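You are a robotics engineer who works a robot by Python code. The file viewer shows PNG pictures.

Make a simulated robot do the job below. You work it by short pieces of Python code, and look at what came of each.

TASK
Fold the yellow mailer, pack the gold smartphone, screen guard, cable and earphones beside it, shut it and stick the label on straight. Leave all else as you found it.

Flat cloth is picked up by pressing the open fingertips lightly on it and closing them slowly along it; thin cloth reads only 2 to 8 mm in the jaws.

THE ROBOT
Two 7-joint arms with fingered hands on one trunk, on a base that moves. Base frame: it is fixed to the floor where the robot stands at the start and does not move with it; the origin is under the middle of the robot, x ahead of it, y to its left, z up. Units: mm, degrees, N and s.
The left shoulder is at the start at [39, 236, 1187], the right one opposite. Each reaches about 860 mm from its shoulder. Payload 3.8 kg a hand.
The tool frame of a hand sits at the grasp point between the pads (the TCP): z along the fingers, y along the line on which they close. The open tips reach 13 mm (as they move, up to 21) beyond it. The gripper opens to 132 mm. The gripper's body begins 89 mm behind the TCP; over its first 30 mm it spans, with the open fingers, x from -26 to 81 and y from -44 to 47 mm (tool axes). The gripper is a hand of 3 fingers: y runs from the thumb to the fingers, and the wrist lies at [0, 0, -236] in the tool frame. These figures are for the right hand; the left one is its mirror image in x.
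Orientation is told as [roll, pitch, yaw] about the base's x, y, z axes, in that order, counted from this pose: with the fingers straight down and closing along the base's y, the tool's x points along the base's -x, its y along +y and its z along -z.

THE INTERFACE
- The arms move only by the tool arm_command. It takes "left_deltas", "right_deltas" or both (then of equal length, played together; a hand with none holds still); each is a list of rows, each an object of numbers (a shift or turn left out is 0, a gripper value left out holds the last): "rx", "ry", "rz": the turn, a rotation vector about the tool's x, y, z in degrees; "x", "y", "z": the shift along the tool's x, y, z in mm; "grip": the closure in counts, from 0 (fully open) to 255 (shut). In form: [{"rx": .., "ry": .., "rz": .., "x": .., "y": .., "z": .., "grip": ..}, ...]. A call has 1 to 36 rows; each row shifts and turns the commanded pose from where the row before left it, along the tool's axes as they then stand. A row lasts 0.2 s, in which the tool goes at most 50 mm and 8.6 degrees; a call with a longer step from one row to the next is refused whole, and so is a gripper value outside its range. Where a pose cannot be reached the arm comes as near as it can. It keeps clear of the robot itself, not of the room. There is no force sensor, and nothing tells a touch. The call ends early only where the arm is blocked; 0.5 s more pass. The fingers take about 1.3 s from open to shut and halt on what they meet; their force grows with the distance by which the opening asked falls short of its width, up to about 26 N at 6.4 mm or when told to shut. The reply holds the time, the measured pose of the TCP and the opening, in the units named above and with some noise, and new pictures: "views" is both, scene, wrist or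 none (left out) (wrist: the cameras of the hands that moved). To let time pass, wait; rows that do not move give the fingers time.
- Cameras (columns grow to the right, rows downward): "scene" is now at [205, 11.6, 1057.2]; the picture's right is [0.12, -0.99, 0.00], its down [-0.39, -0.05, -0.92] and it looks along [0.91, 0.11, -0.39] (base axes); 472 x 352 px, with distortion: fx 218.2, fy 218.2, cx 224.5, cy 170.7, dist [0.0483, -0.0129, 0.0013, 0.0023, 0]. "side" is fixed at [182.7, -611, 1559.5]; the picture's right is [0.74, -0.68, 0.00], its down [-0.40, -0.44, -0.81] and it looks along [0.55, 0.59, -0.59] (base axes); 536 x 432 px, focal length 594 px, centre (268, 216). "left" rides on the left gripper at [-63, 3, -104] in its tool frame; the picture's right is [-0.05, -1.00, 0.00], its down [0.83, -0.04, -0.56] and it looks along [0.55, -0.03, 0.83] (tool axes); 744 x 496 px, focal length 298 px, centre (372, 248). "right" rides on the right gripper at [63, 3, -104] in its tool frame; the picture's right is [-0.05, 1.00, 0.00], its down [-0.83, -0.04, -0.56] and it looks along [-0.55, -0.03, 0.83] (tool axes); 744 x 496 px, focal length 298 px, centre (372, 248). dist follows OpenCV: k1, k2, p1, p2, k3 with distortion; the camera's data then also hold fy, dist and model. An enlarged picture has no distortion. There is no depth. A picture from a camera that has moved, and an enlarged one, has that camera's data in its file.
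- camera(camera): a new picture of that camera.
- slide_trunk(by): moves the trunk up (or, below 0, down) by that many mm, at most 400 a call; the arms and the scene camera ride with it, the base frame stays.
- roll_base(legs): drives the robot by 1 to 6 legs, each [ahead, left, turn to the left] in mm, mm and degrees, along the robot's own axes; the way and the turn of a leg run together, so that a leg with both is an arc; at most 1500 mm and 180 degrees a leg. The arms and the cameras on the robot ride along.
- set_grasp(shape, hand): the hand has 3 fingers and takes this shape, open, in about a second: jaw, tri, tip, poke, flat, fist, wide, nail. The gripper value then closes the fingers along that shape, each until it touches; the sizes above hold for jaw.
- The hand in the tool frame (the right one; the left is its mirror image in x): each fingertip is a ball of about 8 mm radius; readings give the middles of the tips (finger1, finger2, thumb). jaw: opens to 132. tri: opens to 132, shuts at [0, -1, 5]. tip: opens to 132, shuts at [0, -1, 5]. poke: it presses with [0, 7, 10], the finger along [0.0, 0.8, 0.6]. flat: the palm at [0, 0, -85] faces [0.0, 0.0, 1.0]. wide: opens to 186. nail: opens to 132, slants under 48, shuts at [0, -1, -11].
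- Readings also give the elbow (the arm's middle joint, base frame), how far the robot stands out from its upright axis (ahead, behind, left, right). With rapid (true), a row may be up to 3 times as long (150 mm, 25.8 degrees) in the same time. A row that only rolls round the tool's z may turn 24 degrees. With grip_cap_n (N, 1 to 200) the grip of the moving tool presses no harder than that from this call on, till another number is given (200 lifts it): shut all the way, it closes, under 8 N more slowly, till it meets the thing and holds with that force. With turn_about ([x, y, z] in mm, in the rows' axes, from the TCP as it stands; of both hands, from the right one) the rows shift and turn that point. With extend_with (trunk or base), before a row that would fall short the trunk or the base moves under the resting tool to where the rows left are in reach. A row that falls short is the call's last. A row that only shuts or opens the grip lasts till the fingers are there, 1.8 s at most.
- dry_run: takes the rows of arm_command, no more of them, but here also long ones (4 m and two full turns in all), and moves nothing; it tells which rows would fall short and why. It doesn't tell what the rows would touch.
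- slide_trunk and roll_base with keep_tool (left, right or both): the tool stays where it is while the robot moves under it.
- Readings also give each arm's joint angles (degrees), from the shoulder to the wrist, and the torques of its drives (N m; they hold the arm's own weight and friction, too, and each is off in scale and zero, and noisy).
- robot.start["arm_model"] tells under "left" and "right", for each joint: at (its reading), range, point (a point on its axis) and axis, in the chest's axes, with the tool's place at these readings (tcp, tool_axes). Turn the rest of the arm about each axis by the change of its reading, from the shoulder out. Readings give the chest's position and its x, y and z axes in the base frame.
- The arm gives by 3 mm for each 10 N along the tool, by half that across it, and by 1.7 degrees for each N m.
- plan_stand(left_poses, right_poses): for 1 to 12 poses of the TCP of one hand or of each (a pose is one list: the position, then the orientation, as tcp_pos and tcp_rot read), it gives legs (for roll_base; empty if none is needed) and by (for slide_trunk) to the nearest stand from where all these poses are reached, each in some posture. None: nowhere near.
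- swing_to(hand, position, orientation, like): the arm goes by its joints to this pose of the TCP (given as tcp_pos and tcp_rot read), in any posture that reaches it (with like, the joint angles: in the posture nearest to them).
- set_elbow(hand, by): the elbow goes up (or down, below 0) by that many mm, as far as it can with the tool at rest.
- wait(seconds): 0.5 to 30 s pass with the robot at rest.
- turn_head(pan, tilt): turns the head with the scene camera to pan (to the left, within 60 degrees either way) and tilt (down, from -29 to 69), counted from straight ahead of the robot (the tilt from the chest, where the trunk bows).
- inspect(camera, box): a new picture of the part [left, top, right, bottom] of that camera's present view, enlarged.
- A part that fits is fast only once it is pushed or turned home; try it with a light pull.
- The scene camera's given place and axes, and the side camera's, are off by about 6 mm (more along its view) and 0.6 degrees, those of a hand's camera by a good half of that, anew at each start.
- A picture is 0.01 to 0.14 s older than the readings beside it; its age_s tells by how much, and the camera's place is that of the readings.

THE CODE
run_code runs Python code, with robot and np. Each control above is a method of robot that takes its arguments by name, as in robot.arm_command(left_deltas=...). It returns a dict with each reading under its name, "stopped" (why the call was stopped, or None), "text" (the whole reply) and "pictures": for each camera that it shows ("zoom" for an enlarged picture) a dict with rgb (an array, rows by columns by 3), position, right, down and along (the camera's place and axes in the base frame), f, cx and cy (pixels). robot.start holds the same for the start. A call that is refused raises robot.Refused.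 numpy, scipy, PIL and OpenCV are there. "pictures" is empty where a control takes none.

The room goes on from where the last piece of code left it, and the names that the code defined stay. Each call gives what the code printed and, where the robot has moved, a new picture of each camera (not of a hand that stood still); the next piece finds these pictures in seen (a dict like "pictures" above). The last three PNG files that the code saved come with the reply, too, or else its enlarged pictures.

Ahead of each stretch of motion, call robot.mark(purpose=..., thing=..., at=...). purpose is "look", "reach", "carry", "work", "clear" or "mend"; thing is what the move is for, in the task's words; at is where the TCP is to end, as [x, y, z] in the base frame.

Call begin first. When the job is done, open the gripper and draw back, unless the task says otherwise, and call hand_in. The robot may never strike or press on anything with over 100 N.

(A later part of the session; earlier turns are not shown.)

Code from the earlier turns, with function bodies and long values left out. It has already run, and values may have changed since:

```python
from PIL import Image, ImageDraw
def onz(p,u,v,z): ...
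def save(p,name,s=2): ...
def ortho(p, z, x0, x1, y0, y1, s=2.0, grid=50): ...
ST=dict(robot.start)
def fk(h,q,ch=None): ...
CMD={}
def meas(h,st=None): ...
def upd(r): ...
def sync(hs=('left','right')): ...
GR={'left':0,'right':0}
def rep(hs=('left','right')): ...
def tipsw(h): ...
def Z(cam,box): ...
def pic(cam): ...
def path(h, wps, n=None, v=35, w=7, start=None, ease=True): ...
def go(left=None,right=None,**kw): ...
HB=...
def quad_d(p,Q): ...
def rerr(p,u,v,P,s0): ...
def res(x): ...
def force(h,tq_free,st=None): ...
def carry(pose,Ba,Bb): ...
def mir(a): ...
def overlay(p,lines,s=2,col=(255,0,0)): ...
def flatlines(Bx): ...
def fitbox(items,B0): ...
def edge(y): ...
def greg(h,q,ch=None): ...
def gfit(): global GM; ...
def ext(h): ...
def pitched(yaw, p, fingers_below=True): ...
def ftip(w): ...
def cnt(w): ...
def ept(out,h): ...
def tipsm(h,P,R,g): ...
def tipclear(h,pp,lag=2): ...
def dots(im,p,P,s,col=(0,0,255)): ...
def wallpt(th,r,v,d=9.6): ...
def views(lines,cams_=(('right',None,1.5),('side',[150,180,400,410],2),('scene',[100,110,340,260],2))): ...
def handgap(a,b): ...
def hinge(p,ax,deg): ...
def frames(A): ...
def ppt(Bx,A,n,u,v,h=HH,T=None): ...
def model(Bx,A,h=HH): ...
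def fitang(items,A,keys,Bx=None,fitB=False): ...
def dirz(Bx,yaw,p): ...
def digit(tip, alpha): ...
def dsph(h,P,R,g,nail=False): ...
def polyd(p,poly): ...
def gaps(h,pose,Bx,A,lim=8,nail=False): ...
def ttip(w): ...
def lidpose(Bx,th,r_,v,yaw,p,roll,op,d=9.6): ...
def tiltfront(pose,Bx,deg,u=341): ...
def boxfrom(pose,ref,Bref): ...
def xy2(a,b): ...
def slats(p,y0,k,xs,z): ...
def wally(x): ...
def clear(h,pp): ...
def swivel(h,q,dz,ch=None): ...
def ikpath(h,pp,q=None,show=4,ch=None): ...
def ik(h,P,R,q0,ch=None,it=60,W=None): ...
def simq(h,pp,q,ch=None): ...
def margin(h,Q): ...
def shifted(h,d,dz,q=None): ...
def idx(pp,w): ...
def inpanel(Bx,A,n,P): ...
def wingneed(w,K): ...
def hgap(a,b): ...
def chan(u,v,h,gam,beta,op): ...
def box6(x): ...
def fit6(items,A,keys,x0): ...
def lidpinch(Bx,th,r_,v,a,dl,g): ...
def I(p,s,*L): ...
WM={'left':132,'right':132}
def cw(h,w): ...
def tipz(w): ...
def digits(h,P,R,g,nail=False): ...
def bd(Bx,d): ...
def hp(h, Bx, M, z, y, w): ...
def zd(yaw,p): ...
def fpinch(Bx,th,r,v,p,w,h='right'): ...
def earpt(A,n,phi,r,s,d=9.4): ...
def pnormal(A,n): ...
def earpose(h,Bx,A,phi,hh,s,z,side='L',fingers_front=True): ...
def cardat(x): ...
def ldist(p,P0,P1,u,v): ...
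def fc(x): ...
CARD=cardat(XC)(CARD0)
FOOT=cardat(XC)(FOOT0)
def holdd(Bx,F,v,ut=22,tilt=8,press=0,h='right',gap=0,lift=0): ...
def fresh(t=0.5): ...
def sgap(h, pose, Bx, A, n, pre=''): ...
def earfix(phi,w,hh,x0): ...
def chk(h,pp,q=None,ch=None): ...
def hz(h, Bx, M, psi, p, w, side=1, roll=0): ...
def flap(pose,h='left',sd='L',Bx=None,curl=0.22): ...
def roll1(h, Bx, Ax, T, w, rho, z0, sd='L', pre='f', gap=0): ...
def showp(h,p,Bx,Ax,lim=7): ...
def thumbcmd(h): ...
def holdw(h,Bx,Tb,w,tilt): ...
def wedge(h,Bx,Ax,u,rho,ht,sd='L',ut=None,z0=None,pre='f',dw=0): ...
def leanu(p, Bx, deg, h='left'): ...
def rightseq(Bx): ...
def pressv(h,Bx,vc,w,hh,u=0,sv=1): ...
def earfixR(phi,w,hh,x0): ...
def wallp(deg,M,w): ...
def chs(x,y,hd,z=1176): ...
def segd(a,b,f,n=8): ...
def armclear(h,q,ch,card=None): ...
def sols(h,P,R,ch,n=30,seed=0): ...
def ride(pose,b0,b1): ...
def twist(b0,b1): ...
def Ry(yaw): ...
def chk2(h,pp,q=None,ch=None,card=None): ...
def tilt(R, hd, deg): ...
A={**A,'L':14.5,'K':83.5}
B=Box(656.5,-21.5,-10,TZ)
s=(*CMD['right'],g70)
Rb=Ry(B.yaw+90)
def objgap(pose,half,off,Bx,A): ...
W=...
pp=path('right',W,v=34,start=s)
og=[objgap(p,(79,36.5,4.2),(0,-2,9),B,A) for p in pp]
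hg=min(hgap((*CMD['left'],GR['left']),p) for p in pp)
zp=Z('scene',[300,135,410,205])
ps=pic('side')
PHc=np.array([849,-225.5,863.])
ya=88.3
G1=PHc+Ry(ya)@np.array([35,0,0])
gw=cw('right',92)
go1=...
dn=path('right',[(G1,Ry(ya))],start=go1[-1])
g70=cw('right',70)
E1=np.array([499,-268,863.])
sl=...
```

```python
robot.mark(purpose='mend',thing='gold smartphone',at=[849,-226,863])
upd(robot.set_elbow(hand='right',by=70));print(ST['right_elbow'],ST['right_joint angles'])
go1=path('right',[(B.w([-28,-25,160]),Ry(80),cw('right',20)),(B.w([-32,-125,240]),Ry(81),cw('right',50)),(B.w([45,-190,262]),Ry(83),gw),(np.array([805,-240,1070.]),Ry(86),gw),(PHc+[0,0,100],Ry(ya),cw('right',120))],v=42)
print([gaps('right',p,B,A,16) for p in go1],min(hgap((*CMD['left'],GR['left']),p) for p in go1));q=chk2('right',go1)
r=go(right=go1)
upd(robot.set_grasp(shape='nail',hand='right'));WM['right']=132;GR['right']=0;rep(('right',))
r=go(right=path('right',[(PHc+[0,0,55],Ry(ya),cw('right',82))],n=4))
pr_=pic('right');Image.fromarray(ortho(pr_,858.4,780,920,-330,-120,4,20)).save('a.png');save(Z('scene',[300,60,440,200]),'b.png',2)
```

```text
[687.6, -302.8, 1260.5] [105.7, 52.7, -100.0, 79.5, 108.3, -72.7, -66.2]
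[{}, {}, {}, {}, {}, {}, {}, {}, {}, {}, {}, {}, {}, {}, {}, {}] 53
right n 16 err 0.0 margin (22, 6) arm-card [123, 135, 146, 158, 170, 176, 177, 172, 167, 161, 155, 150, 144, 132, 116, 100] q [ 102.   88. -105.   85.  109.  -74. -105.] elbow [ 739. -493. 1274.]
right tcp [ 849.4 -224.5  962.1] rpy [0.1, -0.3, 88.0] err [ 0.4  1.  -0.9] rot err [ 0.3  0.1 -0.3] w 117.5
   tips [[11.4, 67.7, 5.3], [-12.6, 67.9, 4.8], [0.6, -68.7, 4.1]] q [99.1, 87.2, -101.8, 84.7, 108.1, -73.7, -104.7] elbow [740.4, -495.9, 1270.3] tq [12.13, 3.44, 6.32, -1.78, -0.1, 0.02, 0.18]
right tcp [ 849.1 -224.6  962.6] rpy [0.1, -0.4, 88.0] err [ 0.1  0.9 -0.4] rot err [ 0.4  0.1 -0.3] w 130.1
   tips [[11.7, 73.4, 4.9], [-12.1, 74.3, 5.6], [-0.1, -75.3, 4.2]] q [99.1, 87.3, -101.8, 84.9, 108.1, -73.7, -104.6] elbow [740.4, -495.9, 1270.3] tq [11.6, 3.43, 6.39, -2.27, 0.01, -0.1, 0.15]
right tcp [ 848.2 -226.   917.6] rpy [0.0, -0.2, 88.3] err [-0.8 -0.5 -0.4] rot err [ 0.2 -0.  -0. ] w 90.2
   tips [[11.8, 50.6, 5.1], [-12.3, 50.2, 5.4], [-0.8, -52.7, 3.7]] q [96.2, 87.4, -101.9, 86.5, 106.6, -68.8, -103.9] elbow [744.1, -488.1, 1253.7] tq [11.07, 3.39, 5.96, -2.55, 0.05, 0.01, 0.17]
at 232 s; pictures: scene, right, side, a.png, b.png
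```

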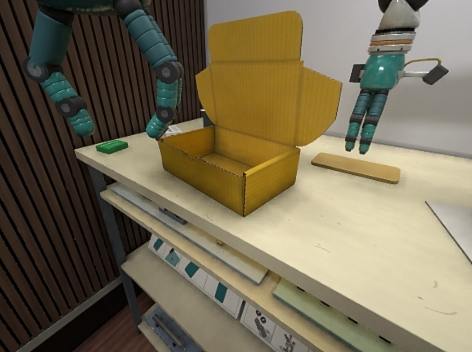

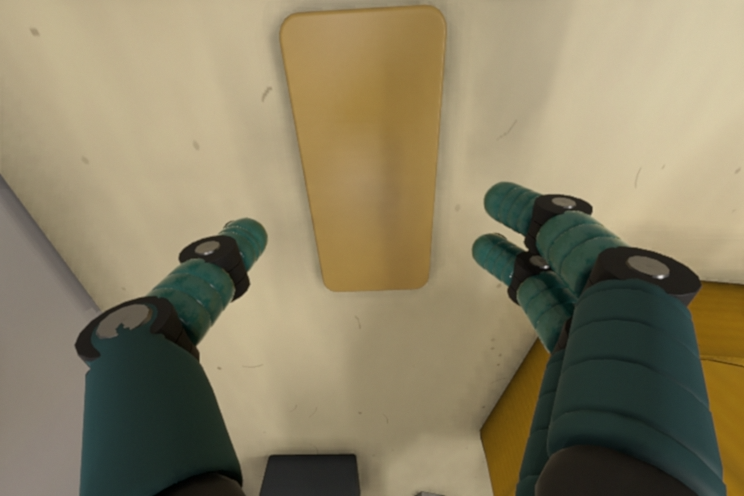

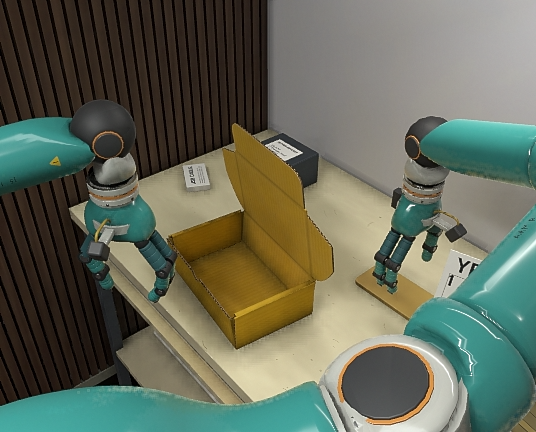

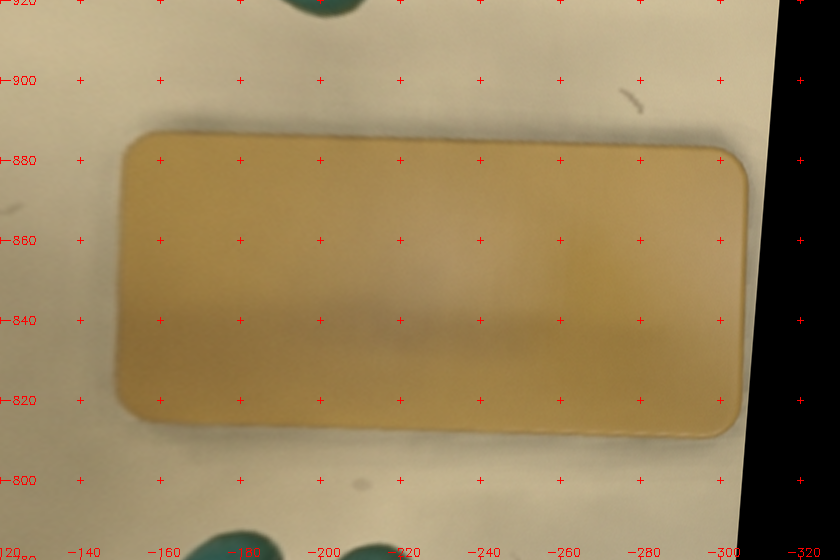

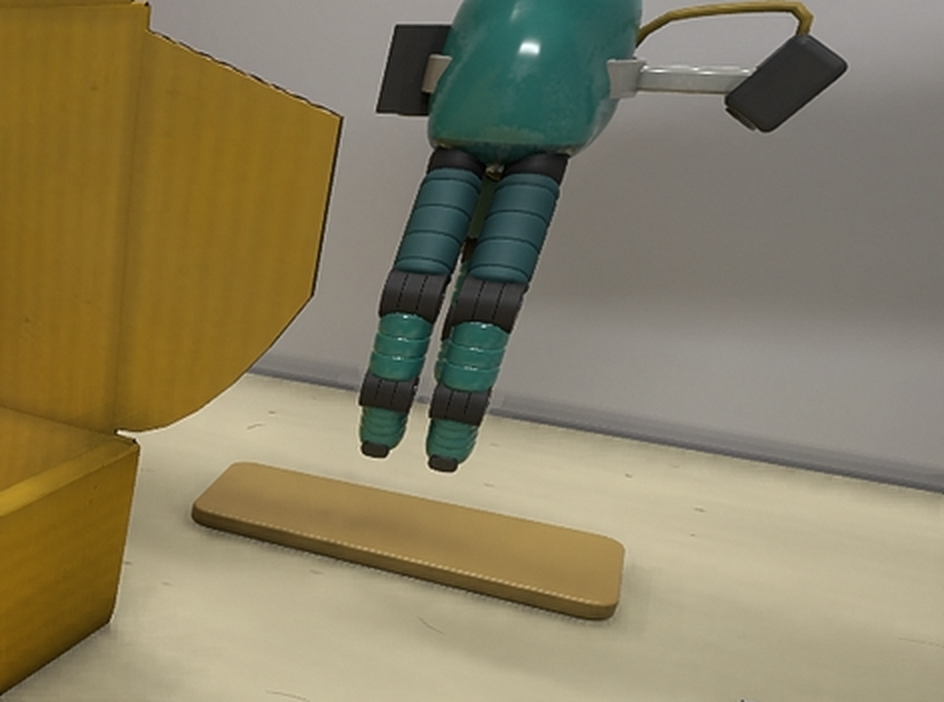

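```python
print(HB)
PHc=np.array([848.8,-228,863.]);ya=88.4;G1=PHc+Ry(ya)@np.array([35,0,0]);g70=cw('right',70)
def armclear(h,q,ch,card=None):
    p,R,pts,ax=fk(h,q,ch);cd=CARD if card is None else card
    a=min(quad_d(pts[1]+(pts[3]-pts[1])*t,cd)-60 for t in np.linspace(0,1,8))
    b=min(quad_d(pts[3]+(pts[5]-pts[3])*t,cd)-np.interp(t,[0,.4,1],[58,50,45]) for t in np.linspace(0,1,14))
    return min(a,b)
def slide(yl):
    return path('right',[(np.array([830,yl+1,863.]),Ry(50),g70),(np.array([785,yl,863.]),Ry(12),g70),(np.array([700,yl,863.]),Ry(-3),g70),(np.array([499,-255,863.]),Ry(-3),g70)],v=26,start=(G1,Ry(ya),g70))
sl=slide(-262);print(min([gaps('right',p,B,A,50).get('WR',(99,))[0] for p in sl]))
q0=np.array(ST['right_joint angles']);res=[]
for hd in (0,15,30,45):
  for x in (170,205):
    for y in (-250,-180,-110,-40):
        ch=chs(x,y,hd);q,e,ea,el=ik('right',G1,Ry(ya),q0,ch)
        if e>1: continue
        for dz in (0,40):
            q1=swivel('right',q,dz,ch);Q,E,em=simq('right',sl,q1,ch)
            if em<2: res.append((round(min(armclear('right',a,ch) for a in Q[::2])),margin('right',Q),hd,x,y,dz,np.round(q1).tolist(),round(Q[:,3].max())))
for r_ in sorted(res,reverse=True)[:14]: print(r_)
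```

```text
[((0, -19, -110), 28), ((0, -19, -130), 28), ((0, 0, -110), 28), ((0, 0, -130), 28), ((0, 19, -110), 28), ((0, 19, -130), 28), ((-36, 0, -98), 12), ((-36, 0, -125), 12), ((66, 3, -108), 20), ((0, 0, -160), 45), ((0, 0, -195), 42), ((0, 0, -236), 48)]
20
(33, (3, 3), 0, 205, -40, 40, [101.0, 27.0, -133.0, 29.0, 147.0, -69.0, -169.0], 137)
(24, (3, 4), 15, 170, -110, 40, [102.0, 43.0, -131.0, 46.0, 140.0, -62.0, -157.0], 140)
(21, (3, 3), 0, 205, -110, 40, [100.0, 17.0, -135.0, 20.0, 150.0, -72.0, -165.0], 134)
(20, (3, 3), 30, 170, -250, 40, [103.0, 53.0, -124.0, 60.0, 128.0, -59.0, -136.0], 138)
(18, (3, 3), 15, 170, -180, 40, [104.0, 31.0, -141.0, 37.0, 154.0, -63.0, -157.0], 134)
(16, (3, 3), 15, 205, -180, 40, [104.0, 42.0, -122.0, 57.0, 128.0, -61.0, -141.0], 140)
(11, (5, 4), 0, 205, -40, 0, [93.0, 30.0, -94.0, 29.0, 108.0, -76.0, -163.0], 138)
(9, (3, 3), 15, 205, -250, 40, [105.0, 30.0, -126.0, 46.0, 136.0, -63.0, -141.0], 131)
(2, (8, 4), 0, 205, -110, 0, [94.0, 20.0, -94.0, 20.0, 108.0, -78.0, -160.0], 135)
(0, (3, 4), 15, 170, -110, 0, [91.0, 47.0, -97.0, 46.0, 109.0, -72.0, -149.0], 141)
(-1, (5, 4), 30, 170, -250, 0, [91.0, 57.0, -99.0, 61.0, 108.0, -69.0, -130.0], 139)
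(-4, (3, 4), 15, 205, -180, 0, [94.0, 46.0, -97.0, 57.0, 106.0, -70.0, -135.0], 141)
(-8, (8, 4), 15, 170, -180, 0, [93.0, 37.0, -96.0, 38.0, 109.0, -74.0, -146.0], 135)
(-10, (12, 4), 15, 205, -250, 0, [95.0, 34.0, -96.0, 47.0, 107.0, -73.0, -134.0], 132)
at 232 s; pictures: none, as the robot has not moved
```

```python
Pg=np.array([849.2,-227.5,861.3]);Rg=Ry(88.4);g82=cw('right',82)
robot.mark(purpose='mend',thing='gold smartphone',at=[float(x) for x in Pg])
r=go(right=path('right',[(Pg,Rg,g82)],n=4),grip_cap_n=7);print(np.round(tipsw('right'),1),ext('right'))
r=go(right=[(Pg,Rg,255)]);print(np.round(tipsw('right'),1),ext('right'),ST['t'])
save(Z('right',[200,150,560,330]),'a.png',1.5);save(Z('scene',[325,135,385,185]),'b.png',2)
```

```text
right tcp [ 847.4 -227.1  863.7] rpy [0.3, -0.3, 88.2] err [-1.8  0.4  2.4] rot err [ 0.3  0.3 -0.2] w 79.9
   tips [[11.5, 48.7, 4.6], [-12.0, 47.6, 5.5], [0.5, -50.4, 3.8]] q [89.6, 84.1, -101.9, 84.3, 105.8, -62.3, -104.4] elbow [746.5, -477.3, 1231.1] tq [9.32, 3.03, 5.12, -1.31, 0.19, 0.07, 0.19]
[[ 798.3 -237.   859.3]
 [ 800.2 -213.6  858.5]
 [ 897.7 -229.2  859.6]] [ 0.8 -1.3  5.8]
right tcp [ 849.1 -226.5  863.8] rpy [-0.2, -0.3, 88.3] err [-0.1  1.   2.5] rot err [ 0.3 -0.2 -0.1] w 70.2
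   tips [[12.7, 42.1, 2.5], [-12.1, 42.8, 3.2], [-0.1, -44.9, 3.5]] q [89.7, 84.1, -102.1, 84.8, 105.2, -62.0, -103.7] elbow [747.3, -475.6, 1229.2] tq [10.13, 4.68, 5.22, -1.63, 0.36, -0.18, 0.1]
[[ 806.7 -237.9  861.1]
 [ 806.7 -213.1  860.5]
 [ 894.  -227.7  860.5]] [1.  0.4 2.3] 233.8
at 234 s; pictures: scene, right, side, a.png, b.png
```

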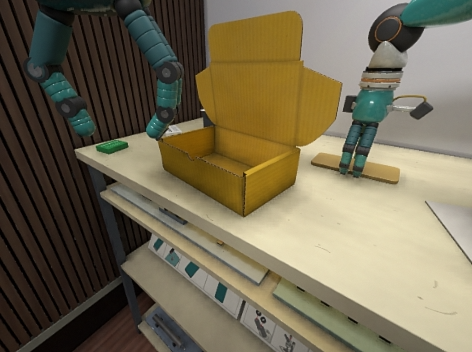

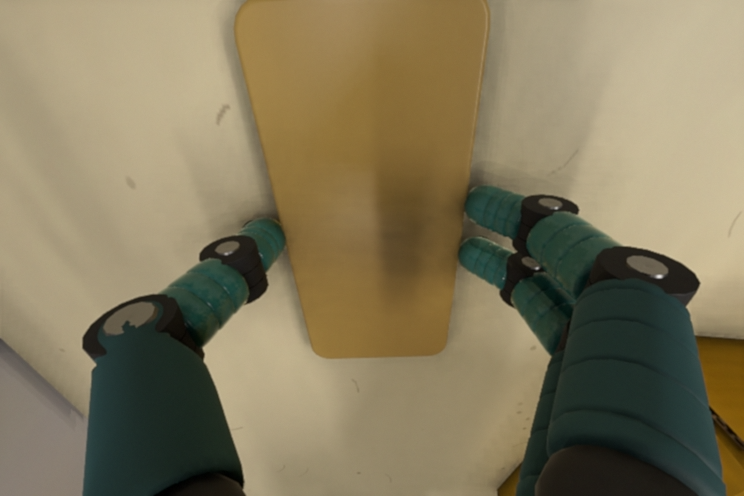

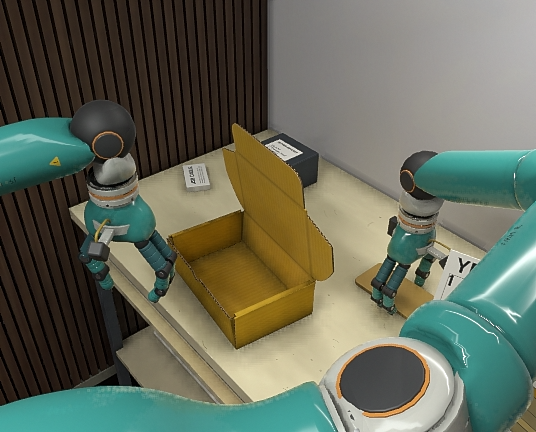

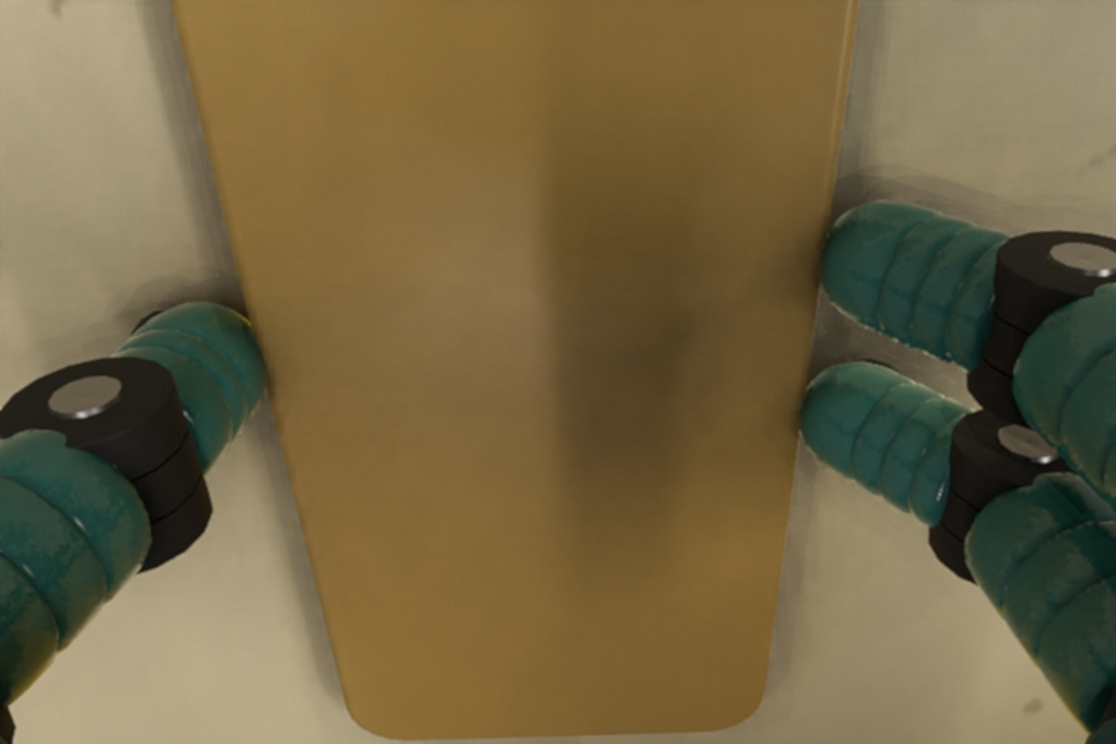

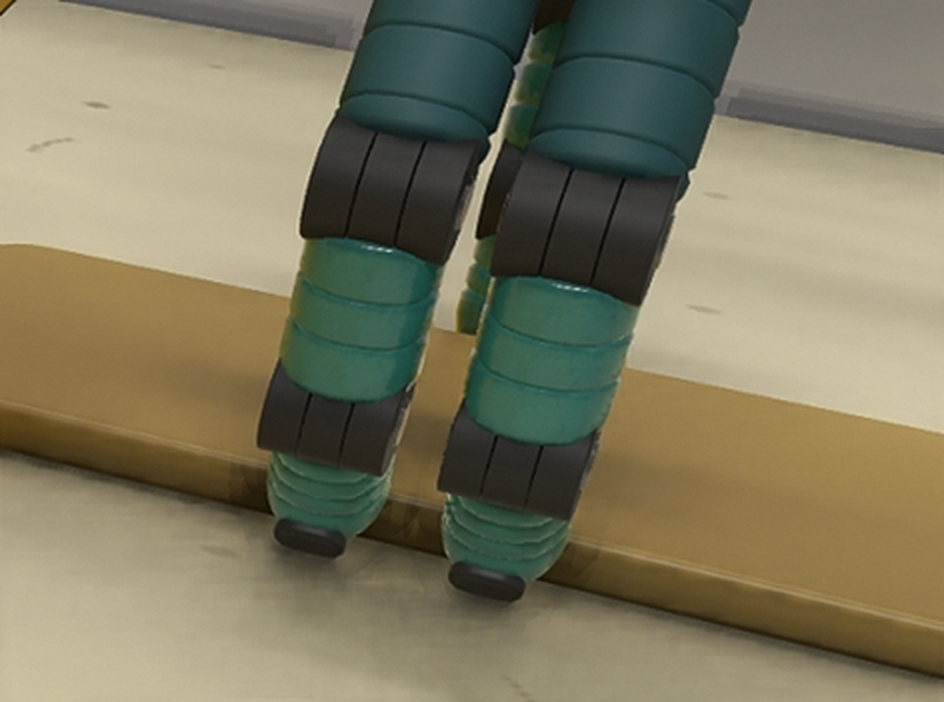

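```python
r=go(right=path('right',[(Pg+[0,0,12],Rg,255)],n=3));print(ext('right'))
ims=[]
def snap():
    a=Z('right',[240,160,520,300]);return a['rgb']
ims.append(snap());z1=Z('scene',[305,140,410,195])
for k in range(2):
    upd(robot.wait(seconds=2));print(ST['t'],ST['right_width'],ST['right_fingertips']);ims.append(snap())
z2=Z('scene',[305,140,410,195])
Image.fromarray(np.vstack([i[80:420] for i in ims])).save('a.png');Image.fromarray(np.vstack([z1['rgb'],z2['rgb']])).resize((944,1404)).save('b.png')
```

```text
right tcp [ 848.4 -225.7  872.2] rpy [0.0, -0.3, 88.3] err [-0.8  1.8 -1.1] rot err [ 0.3 -0.  -0.1] w 68.8
   tips [[12.0, 35.8, 3.2], [-13.2, 36.3, 3.1], [0.1, -36.5, 2.0]] q [90.5, 85.1, -101.5, 85.3, 105.4, -63.5, -103.9] elbow [748.8, -483.5, 1235.1] tq [11.46, 4.67, 5.76, -2.23, -0.02, -0.07, 0.14]
[-0.3 -0.   0.5]
237.3 2.0 [[11.9, 6.9, -10.3], [-12.1, 5.9, -10.7], [0.0, -12.9, -10.8]]
239.3 0.1 [[11.9, 2.7, -12.1], [-11.8, 3.5, -11.3], [0.3, -6.0, -12.8]]
at 239 s; pictures: scene, right, side, a.png, b.png
```

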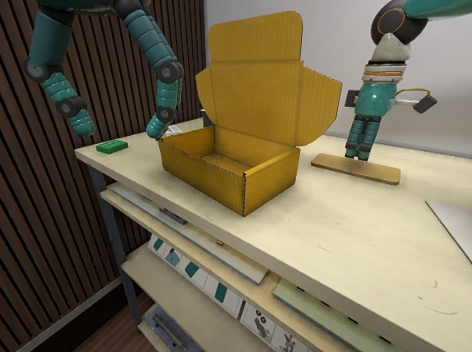

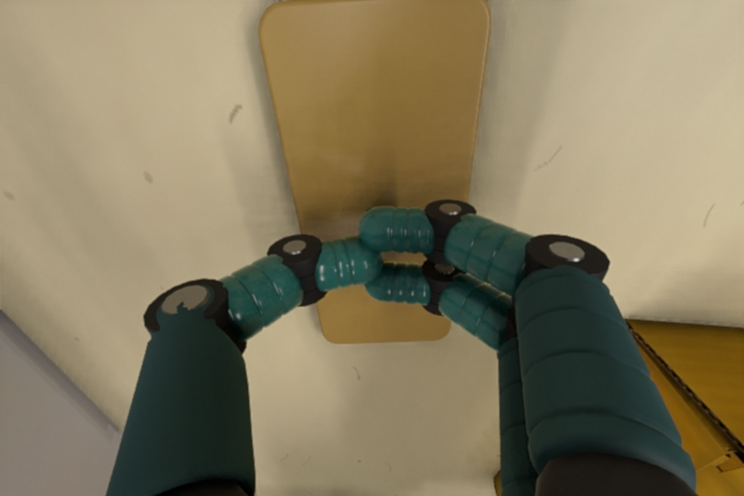

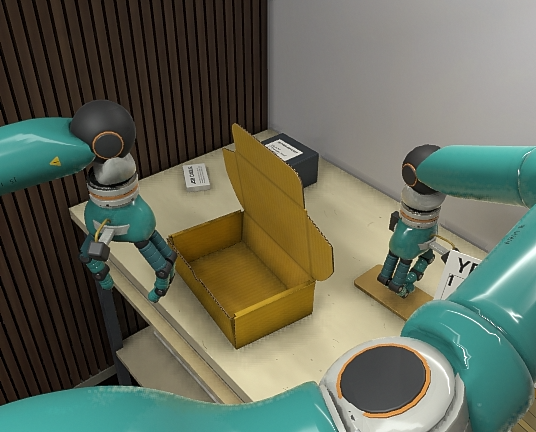

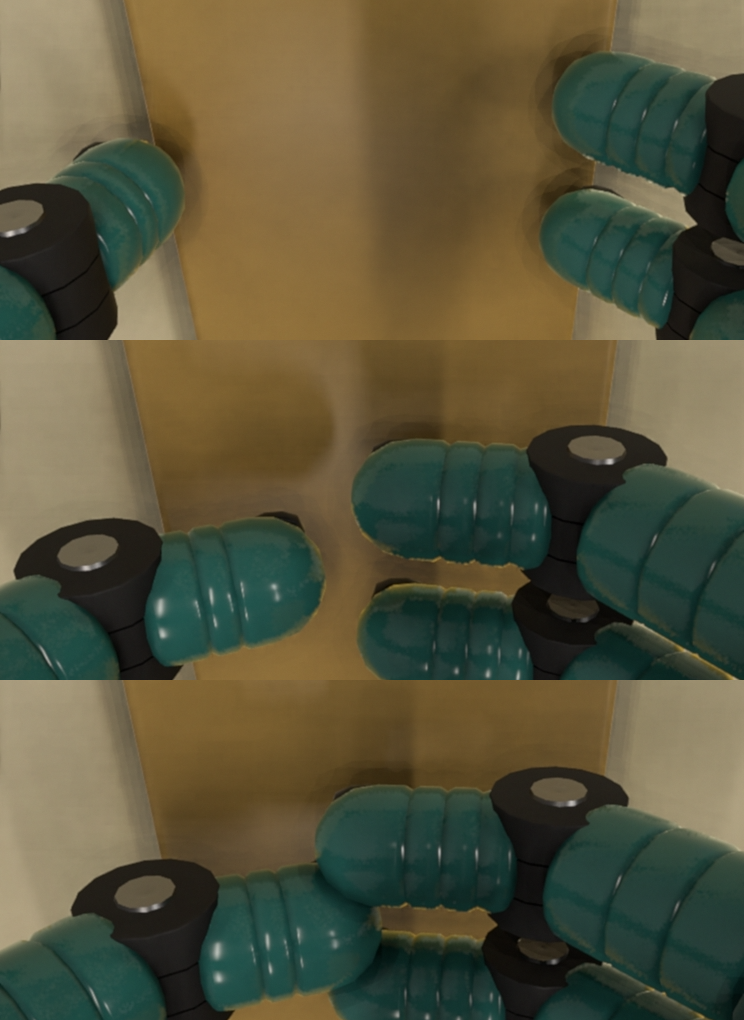

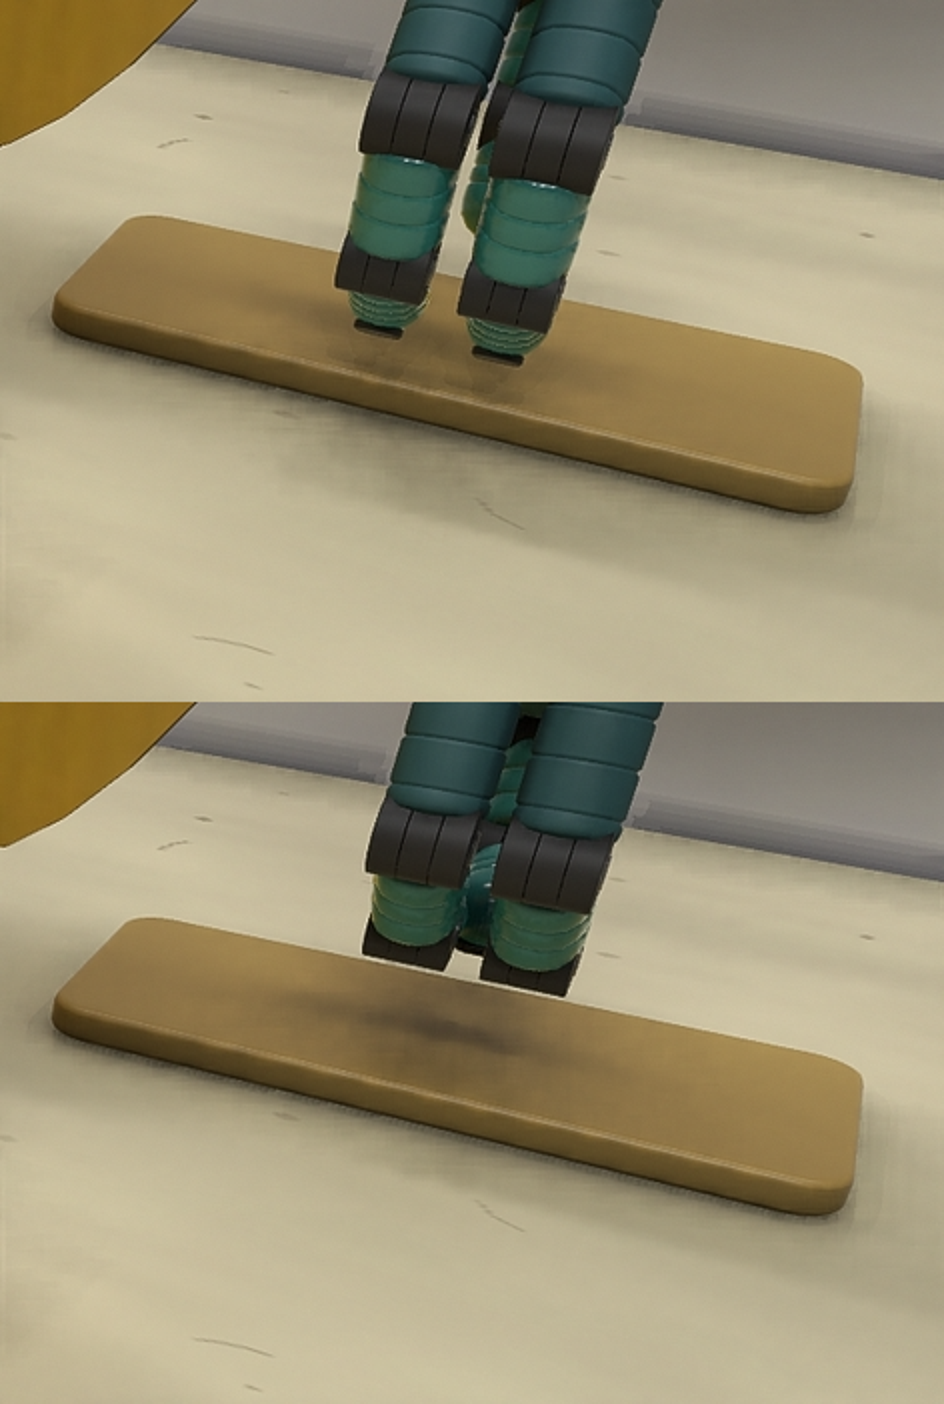

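```python
WM['right']=132;g70=cw('right',70)
PHc=np.array([848.8,-228,862.2]);G1=PHc+Ry(ya)@np.array([35,0,0])
zt=862.2;YE=-212;E1=np.array([edge(YE)+14-35,YE,zt]);print(E1)
s1=path('right',[(np.array([832,-260,zt]),Ry(50),g70),(np.array([785,-259,zt]),Ry(8),g70)],v=24,start=(G1,Ry(ya),g70))
s2=path('right',[(np.array([700,-259,zt]),Ry(-2),g70),(np.array([620,-246,zt]),Ry(-6),g70),(E1,Ry(-3),g70)],v=24,start=s1[-1])
print([gaps('right',p,B,A,26) for p in s1+s2 if len(gaps('right',p,B,A,26))>1])
print([objgap(p,(79,36.5,4.2),(-35,0,9),B,A) for p in s1+s2][::2])
q=ik('right',G1,Ry(ya),ST['right_joint angles'])[0];q=chk2('right',s1,q)
for dz in (0,30,60,90):
    q1=swivel('right',q,dz);print(dz,np.round(q1),np.round(fk('right',q1)[2][3]));chk2('right',s2,q1)
```

```text
[ 501.658 -212.     862.2  ]
[{'WR': (18, 'body'), 'table': (0, 'f1 tip')}, {'WR': (16, 'body'), 'table': (0, 'f1 tip')}, {'WR': (20, 'body'), 'table': (0, 'f1 tip')}]
[('K', 111), ('K', 125), ('K', 132), ('SR', 129), ('SR', 118), ('SR', 102), ('SR', 89), ('SR', 79), ('SR', 74), ('SR', 73), ('SR', 70), ('SR', 65), ('SR', 57), ('SR', 50)]
right n 14 err 0.1 margin (39, 4) arm-card [41, 41, 40, 40, 39, 38, 36, 35, 33, 30, 27, 23, 19, 17] q [  94.   91. -107.  104.   98.  -59.  -10.] elbow [ 746. -515. 1249.]
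0 [  94.   91. -107.  104.   98.  -59.  -10.] [ 746. -515. 1249.]
right n 14 err 0.0 margin (8, 4) arm-card [10, 3, -1, 0, 5, 15, 26, 36, 44, 50, 55, 58, 61, 64] q [  99.   64. -102.  135.   79.  -64.   66.] elbow [ 725. -359. 1233.]
30 [ 110.   88. -129.  104.  103.  -52.  -12.] [ 740. -495. 1277.]
right n 14 err 0.0 margin (9, 4) arm-card [16, 10, 7, 9, 16, 28, 41, 54, 68, 80, 91, 101, 109, 117] q [ 115.   59. -121.  135.   81.  -51.   69.] elbow [ 697. -332. 1291.]
60 [ 121.   84. -144.  103.  110.  -45.  -15.] [ 732. -473. 1300.]
right n 14 err 0.0 margin (3, 3) arm-card [22, 17, 14, 16, 24, 37, 52, 68, 83, 98, 112, 125, 136, 146] q [ 123.   54. -130.  134.   82.  -42.   70.] elbow [ 672. -315. 1322.]
90 [ 121.   84. -144.  103.  110.  -45.  -15.] [ 732. -473. 1300.]
right n 14 err 0.0 margin (3, 3) arm-card [22, 17, 14, 16, 24, 37, 52, 68, 83, 98, 112, 125, 136, 146] q [ 123.   54. -130.  134.   82.  -42.   70.] elbow [ 672. -315. 1322.]
at 239 s; pictures: none, as the robot has not moved
```

```python
robot.mark(purpose='mend',thing='gold smartphone',at=[float(x) for x in G1])
r=go(right=path('right',[(G1+[0,0,28],Ry(ya),255)],n=2))
upd(robot.set_grasp(shape='jaw',hand='right'));WM['right']=132;GR['right']=0
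g86=cw('right',86)
r=go(right=path('right',[(G1+[0,0,20],Ry(ya),cw('right',92)),(G1,Ry(ya),g86)],n=5),grip_cap_n=12)
r=go(right=[(G1,Ry(ya),255)]);print(np.round(tipsw('right'),1),ext('right'))
print(round(armclear('right',ST['right_joint angles'],None)))
```

```text
right tcp [ 847.8 -263.   889.8] rpy [0.0, -0.5, 88.3] err [-0.  -0.  -0.4] rot err [ 0.5 -0.  -0.1] w 0.1
   tips [[11.9, 2.7, -12.1], [-11.8, 3.5, -11.3], [0.3, -6.0, -12.8]] q [92.0, 91.2, -103.3, 90.9, 105.0, -63.7, -104.7] elbow [746.7, -515.1, 1250.5] tq [10.43, 3.77, 6.22, -2.44, 0.06, -0.17, 0.09]
right tcp [ 847.2 -262.2  862.8] rpy [0.3, -0.2, 88.3] err [-0.6  0.8  0.6] rot err [ 0.2  0.3 -0.1] w 91.9
   tips [[12.1, 52.2, 4.9], [-11.2, 52.5, 5.0], [-0.6, -53.6, 3.8]] q [88.7, 89.0, -103.5, 89.4, 105.0, -60.5, -104.9] elbow [745.9, -508.9, 1237.7] tq [8.76, 3.58, 5.49, -2.17, -0.16, 0.25, 0.18]
right tcp [ 846.3 -260.3  864.9] rpy [0.2, -0.3, 88.3] err [-1.5  2.7  2.7] rot err [ 0.3  0.2 -0.1] w 70.5
   tips [[11.8, 43.7, 4.8], [-12.4, 44.0, 4.9], [0.1, -43.3, 3.5]] q [88.8, 89.1, -103.4, 89.5, 104.8, -60.5, -104.7] elbow [745.9, -508.9, 1237.7] tq [8.63, 4.84, 4.38, -1.8, -0.24, 0.03, 0.12]
[[ 802.3 -270.8  860.2]
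 [ 802.7 -246.6  860.2]
 [ 889.6 -261.7  861.2]] [-1.2  0.2  5. ]
40
at 244 s; pictures: scene, right, side
```

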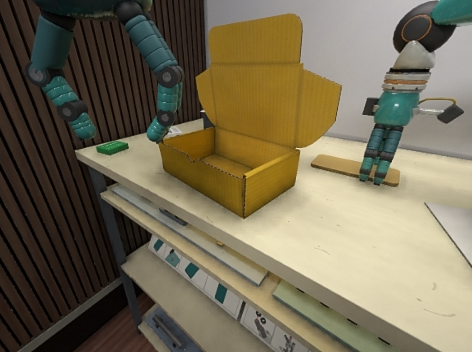

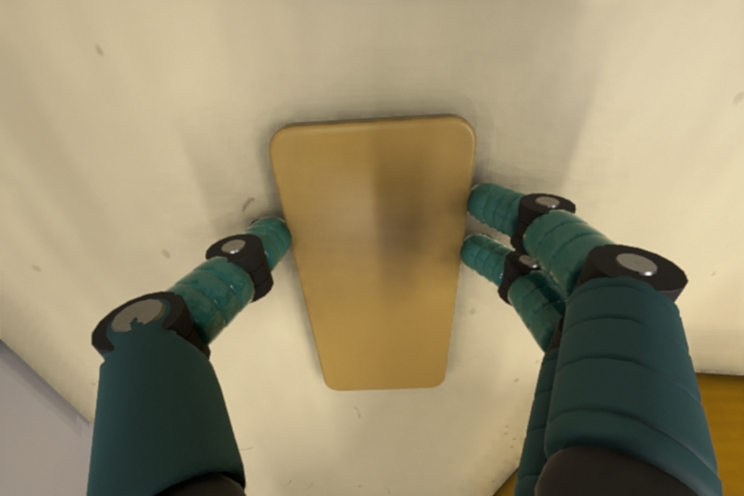

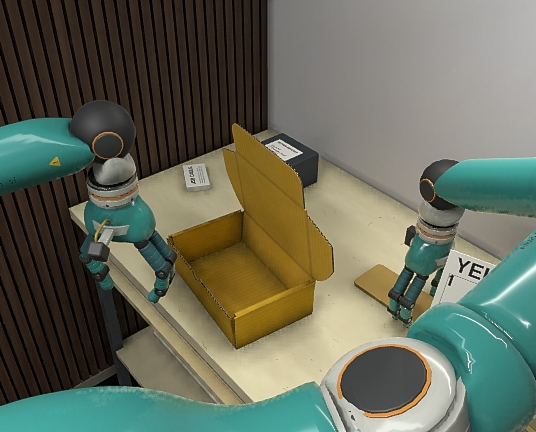

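```python
upd(robot.set_elbow(hand='right',by=55));print(ST['right_elbow'],ST['right_joint angles'])
zt=863.0
s1=path('right',[(np.array([832,-260,zt]),Ry(50),255),(np.array([785,-259,zt]),Ry(8),255)],v=24)
chk2('right',s1)
robot.mark(purpose='mend',thing='gold smartphone',at=[502,-212,863])
r=go(right=s1);print(np.round(tipsw('right'),1),ext('right'),round(armclear('right',ST['right_joint angles'],None)))
```

```text
[732.1, -461.5, 1293.4] [118.4, 81.2, -146.2, 89.2, 123.1, -46.1, -112.6]
right n 14 err 0.1 margin (3, 3) arm-card [56, 56, 55, 54, 53, 51, 49, 47, 44, 40, 37, 34, 31, 28] q [ 121.   84. -144.  103.  110.  -46.  -15.] elbow [ 731. -474. 1300.]
right tcp [ 784.8 -258.   865.4] rpy [0.3, -0.2, 7.9] err [-0.2  1.   2.4] rot err [ 0.3 -0.2 -0.1] w 68.7
   tips [[12.4, 41.1, 5.3], [-12.4, 41.8, 5.1], [-0.1, -43.4, 4.2]] q [106.8, 89.6, -123.5, 103.8, 101.8, -53.8, -11.5] elbow [739.4, -499.8, 1269.6] tq [8.33, 0.43, 4.15, -0.06, 0.4, 0.09, 0.24]
[[ 766.9 -219.   860.3]
 [ 791.4 -214.9  860.6]
 [ 790.9 -300.9  861. ]] [ 2.3 -0.5  5.6] 21
at 249 s; pictures: scene, right, side
```

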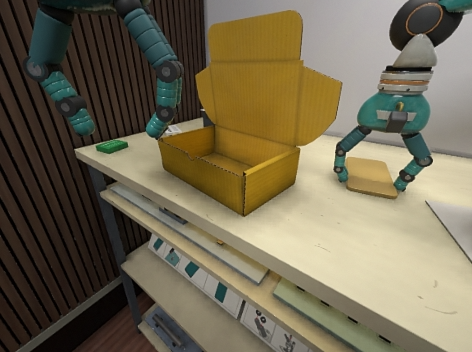

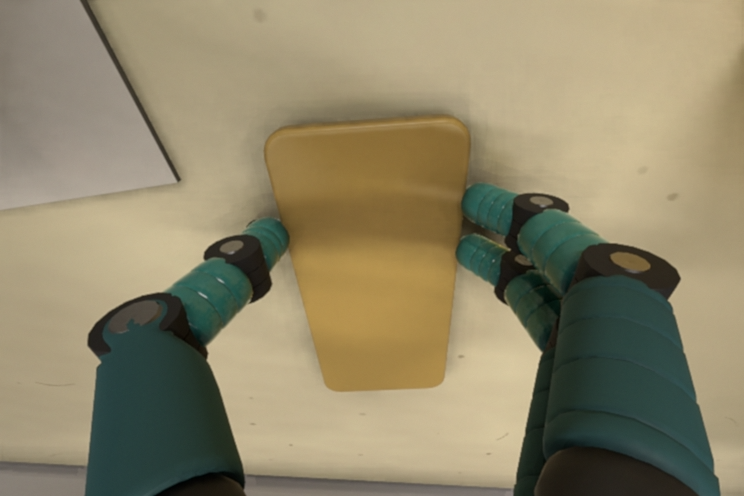

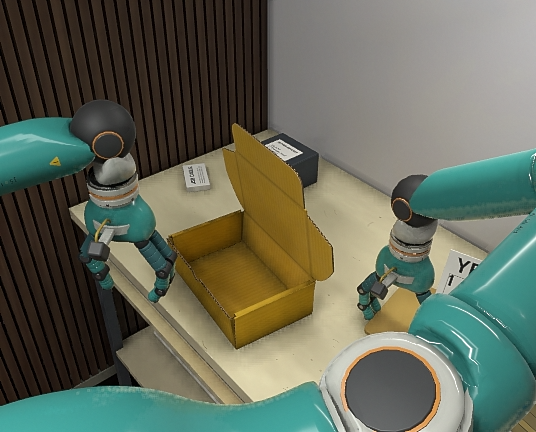

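```python
p_,R_,pts,ax=fk('right',ST['right_joint angles']);print(np.round(pts),np.round(p_))
zs=Z('side',[300,120,536,350]);im=overlay(zs,[list(pts[1:])+[p_],list(CARD)+[CARD[0]]],2);Image.fromarray(dots(im,zs,pts[1:],2)).save('a.png')
zc=Z('scene',[290,0,472,240]);im=overlay(zc,[list(pts[4:])+[p_],list(FOOT)]+model(B,A),2);Image.fromarray(dots(im,zc,pts[4:],2)).save('b.png')
```

```text
[[ 362. -473. 1167.]
 [ 427. -482. 1188.]
 [ 519. -495. 1217.]
 [ 740. -502. 1270.]
 [ 774. -423. 1219.]
 [ 784. -260. 1100.]
 [ 784. -259. 1045.]] [ 784. -259.  864.]
at 249 s; pictures: a.png, b.png
```

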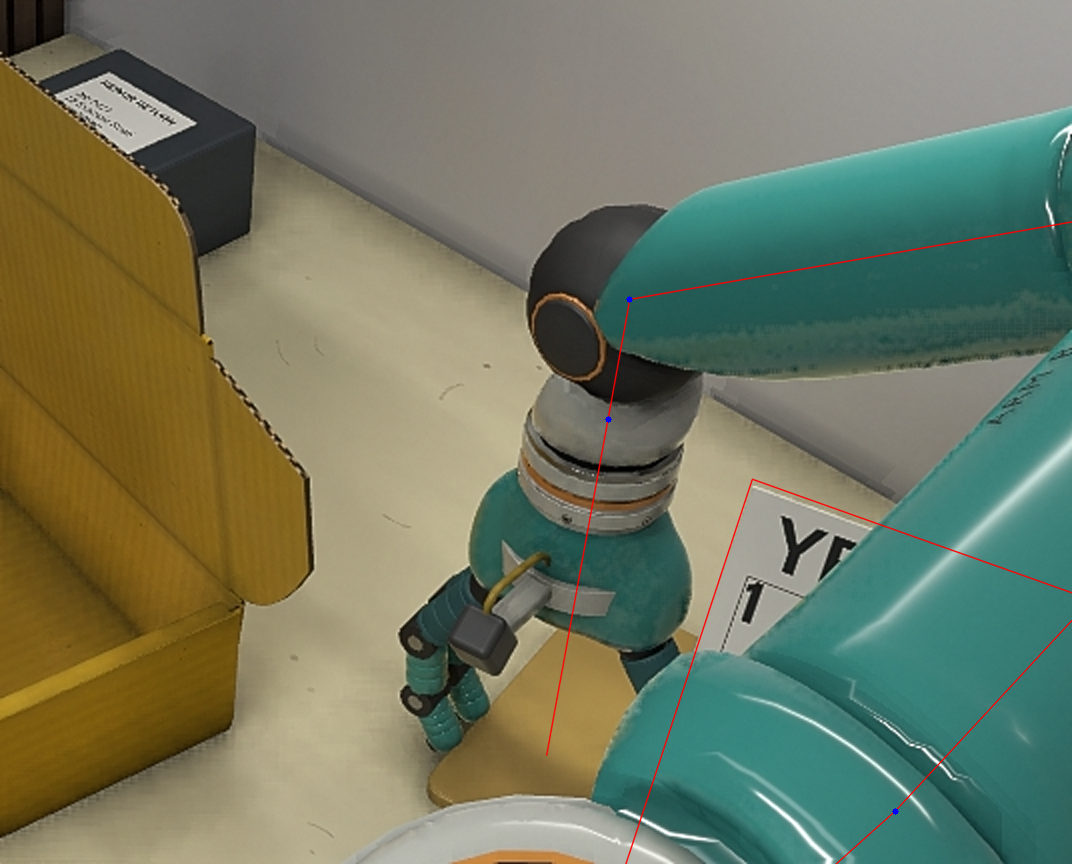

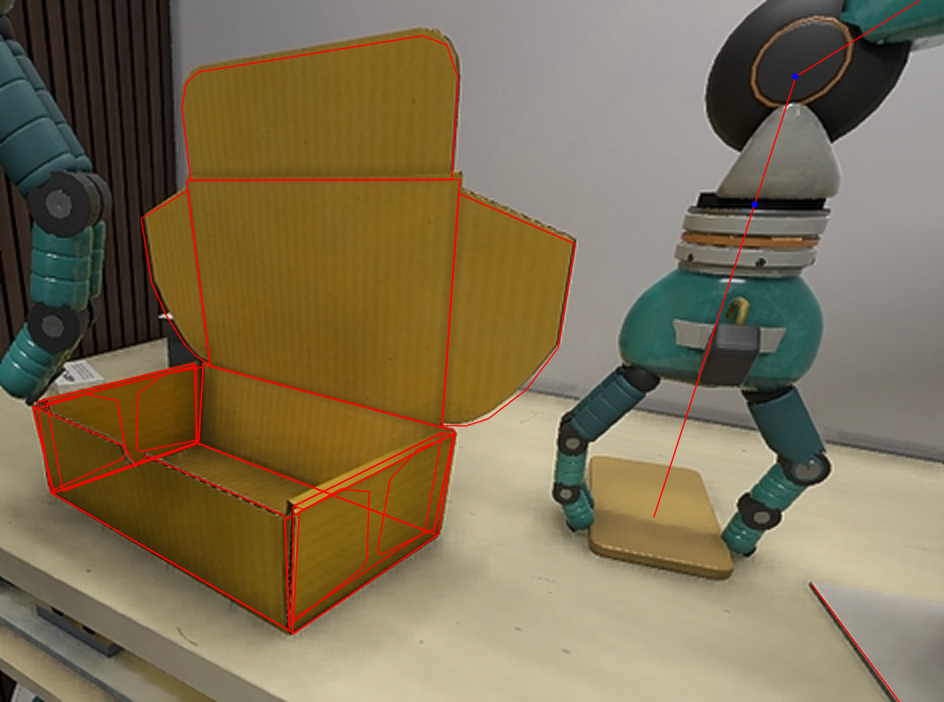

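```python
def armclear(h,q,ch,card=None):
    p,R,pts,ax=fk(h,q,ch);cd=CARD if card is None else card;f=lambda c:quad_d(c,cd)
    return min(segd(pts[1],pts[2],f,3)-58,segd(pts[2],pts[3],f,8)-52,segd(pts[3],pts[4],f,4)-48,segd(pts[4],pts[5],f,10)-39)
pr_=pic('right');print('phone ends',np.round(onz(pr_,366,118,858.4),1),np.round(onz(pr_,385,390,858.4),1),np.round(meas('right')[0],1))
E1=np.array([edge(YE)+15-35,YE,zt])
s2=path('right',[(np.array([700,-260,zt]),Ry(-2),255),(np.array([620,-246,zt]),Ry(-6),255),(E1,Ry(-3),255)],v=24)
q=chk2('right',s2)
PL,RL=CMD['left'];l1=path('left',[(np.array([385,25,1005.]),RL)],n=8);chk('left',l1)
Q,E,em=simq('right',s2,np.array(ST['right_joint angles']));cl=min(armclear('right',a,None) for a in Q)
print(hgap(l1[-1],(*s2[-1][:2],g70)))
if cl>15:
    r=go(left=l1,right=s2);print(np.round(tipsw('right'),1),ext('right'))
    pr_=pic('right');Image.fromarray(ortho(pr_,850,430,640,-310,-110,4,20)).save('a.png');Image.fromarray(ortho(pr_,858.4,430,640,-310,-110,4,20)).save('b.png')
```

```text
phone ends [ 740.1 -267.5  858.4] [ 898.1 -242.8  858.4] [ 784.8 -258.   865.4]
right n 14 err 0.0 margin (9, 4) arm-card [28, 20, 15, 15, 20, 29, 42, 54, 66, 77, 82, 90, 98, 107] q [ 111.   61. -116.  135.   81.  -54.   67.] elbow [ 705. -342. 1277.]
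left n 8 err 0.0 margin (17, 6) elbow-wall 312 wrist-wall 344 wrist-head 192 maxdq 2.0 q [ 96.  42. -65.  96. -87.  97. 140.] elbow [  92.   68. 1201.]
153
at 249 s; pictures: none, as the robot has not moved
```

```python
s2=path('right',[(np.array([700,-257,zt]),Ry(-2),255),(np.array([620,-245,zt]),Ry(-6),255),(E1,Ry(-3),255)],v=24)
r=go(left=l1,right=s2);print(np.round(tipsw('right'),1),ext('right'))
pr_=pic('right');Image.fromarray(ortho(pr_,850,430,640,-310,-110,4,20)).save('a.png');Image.fromarray(ortho(pr_,858.4,430,640,-310,-110,4,20)).save('b.png')
```

```text
left tcp [ 386.    24.2 1006.6] rpy [0.0, 0.1, -143.7] err [ 1.  -0.8  1.6] rot err [ 0.  -0.  -0.1] w 54.9
   tips [[-12.3, 35.1, 4.3], [12.0, 34.8, 5.0], [-0.8, -36.7, 4.0]] q [95.8, 41.9, -65.0, 95.4, -87.0, 97.1, 140.1] elbow [93.2, 62.7, 1202.7] tq [15.85, 5.97, 8.0, 0.32, -0.02, 0.04, 0.17]
right tcp [ 502.3 -211.9  864. ] rpy [0.2, 0.1, -3.0] err [-0.4  0.1  1. ] rot err [ 0.2  0.1 -0. ] w 68.7
   tips [[11.6, 40.8, 5.9], [-12.4, 41.8, 5.1], [-0.1, -43.4, 4.2]] q [109.8, 61.0, -115.2, 134.5, 80.3, -55.0, 67.4] elbow [707.7, -345.9, 1271.9] tq [11.41, 2.33, 4.98, -0.57, -0.11, 0.26, 0.11]
[[ 492.8 -170.5  858.3]
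 [ 516.9 -170.8  859. ]
 [ 500.1 -255.2  859.6]] [ 0.5 -1.5  2. ]
at 252 s; pictures: scene, right, left, side, a.png, b.png
```

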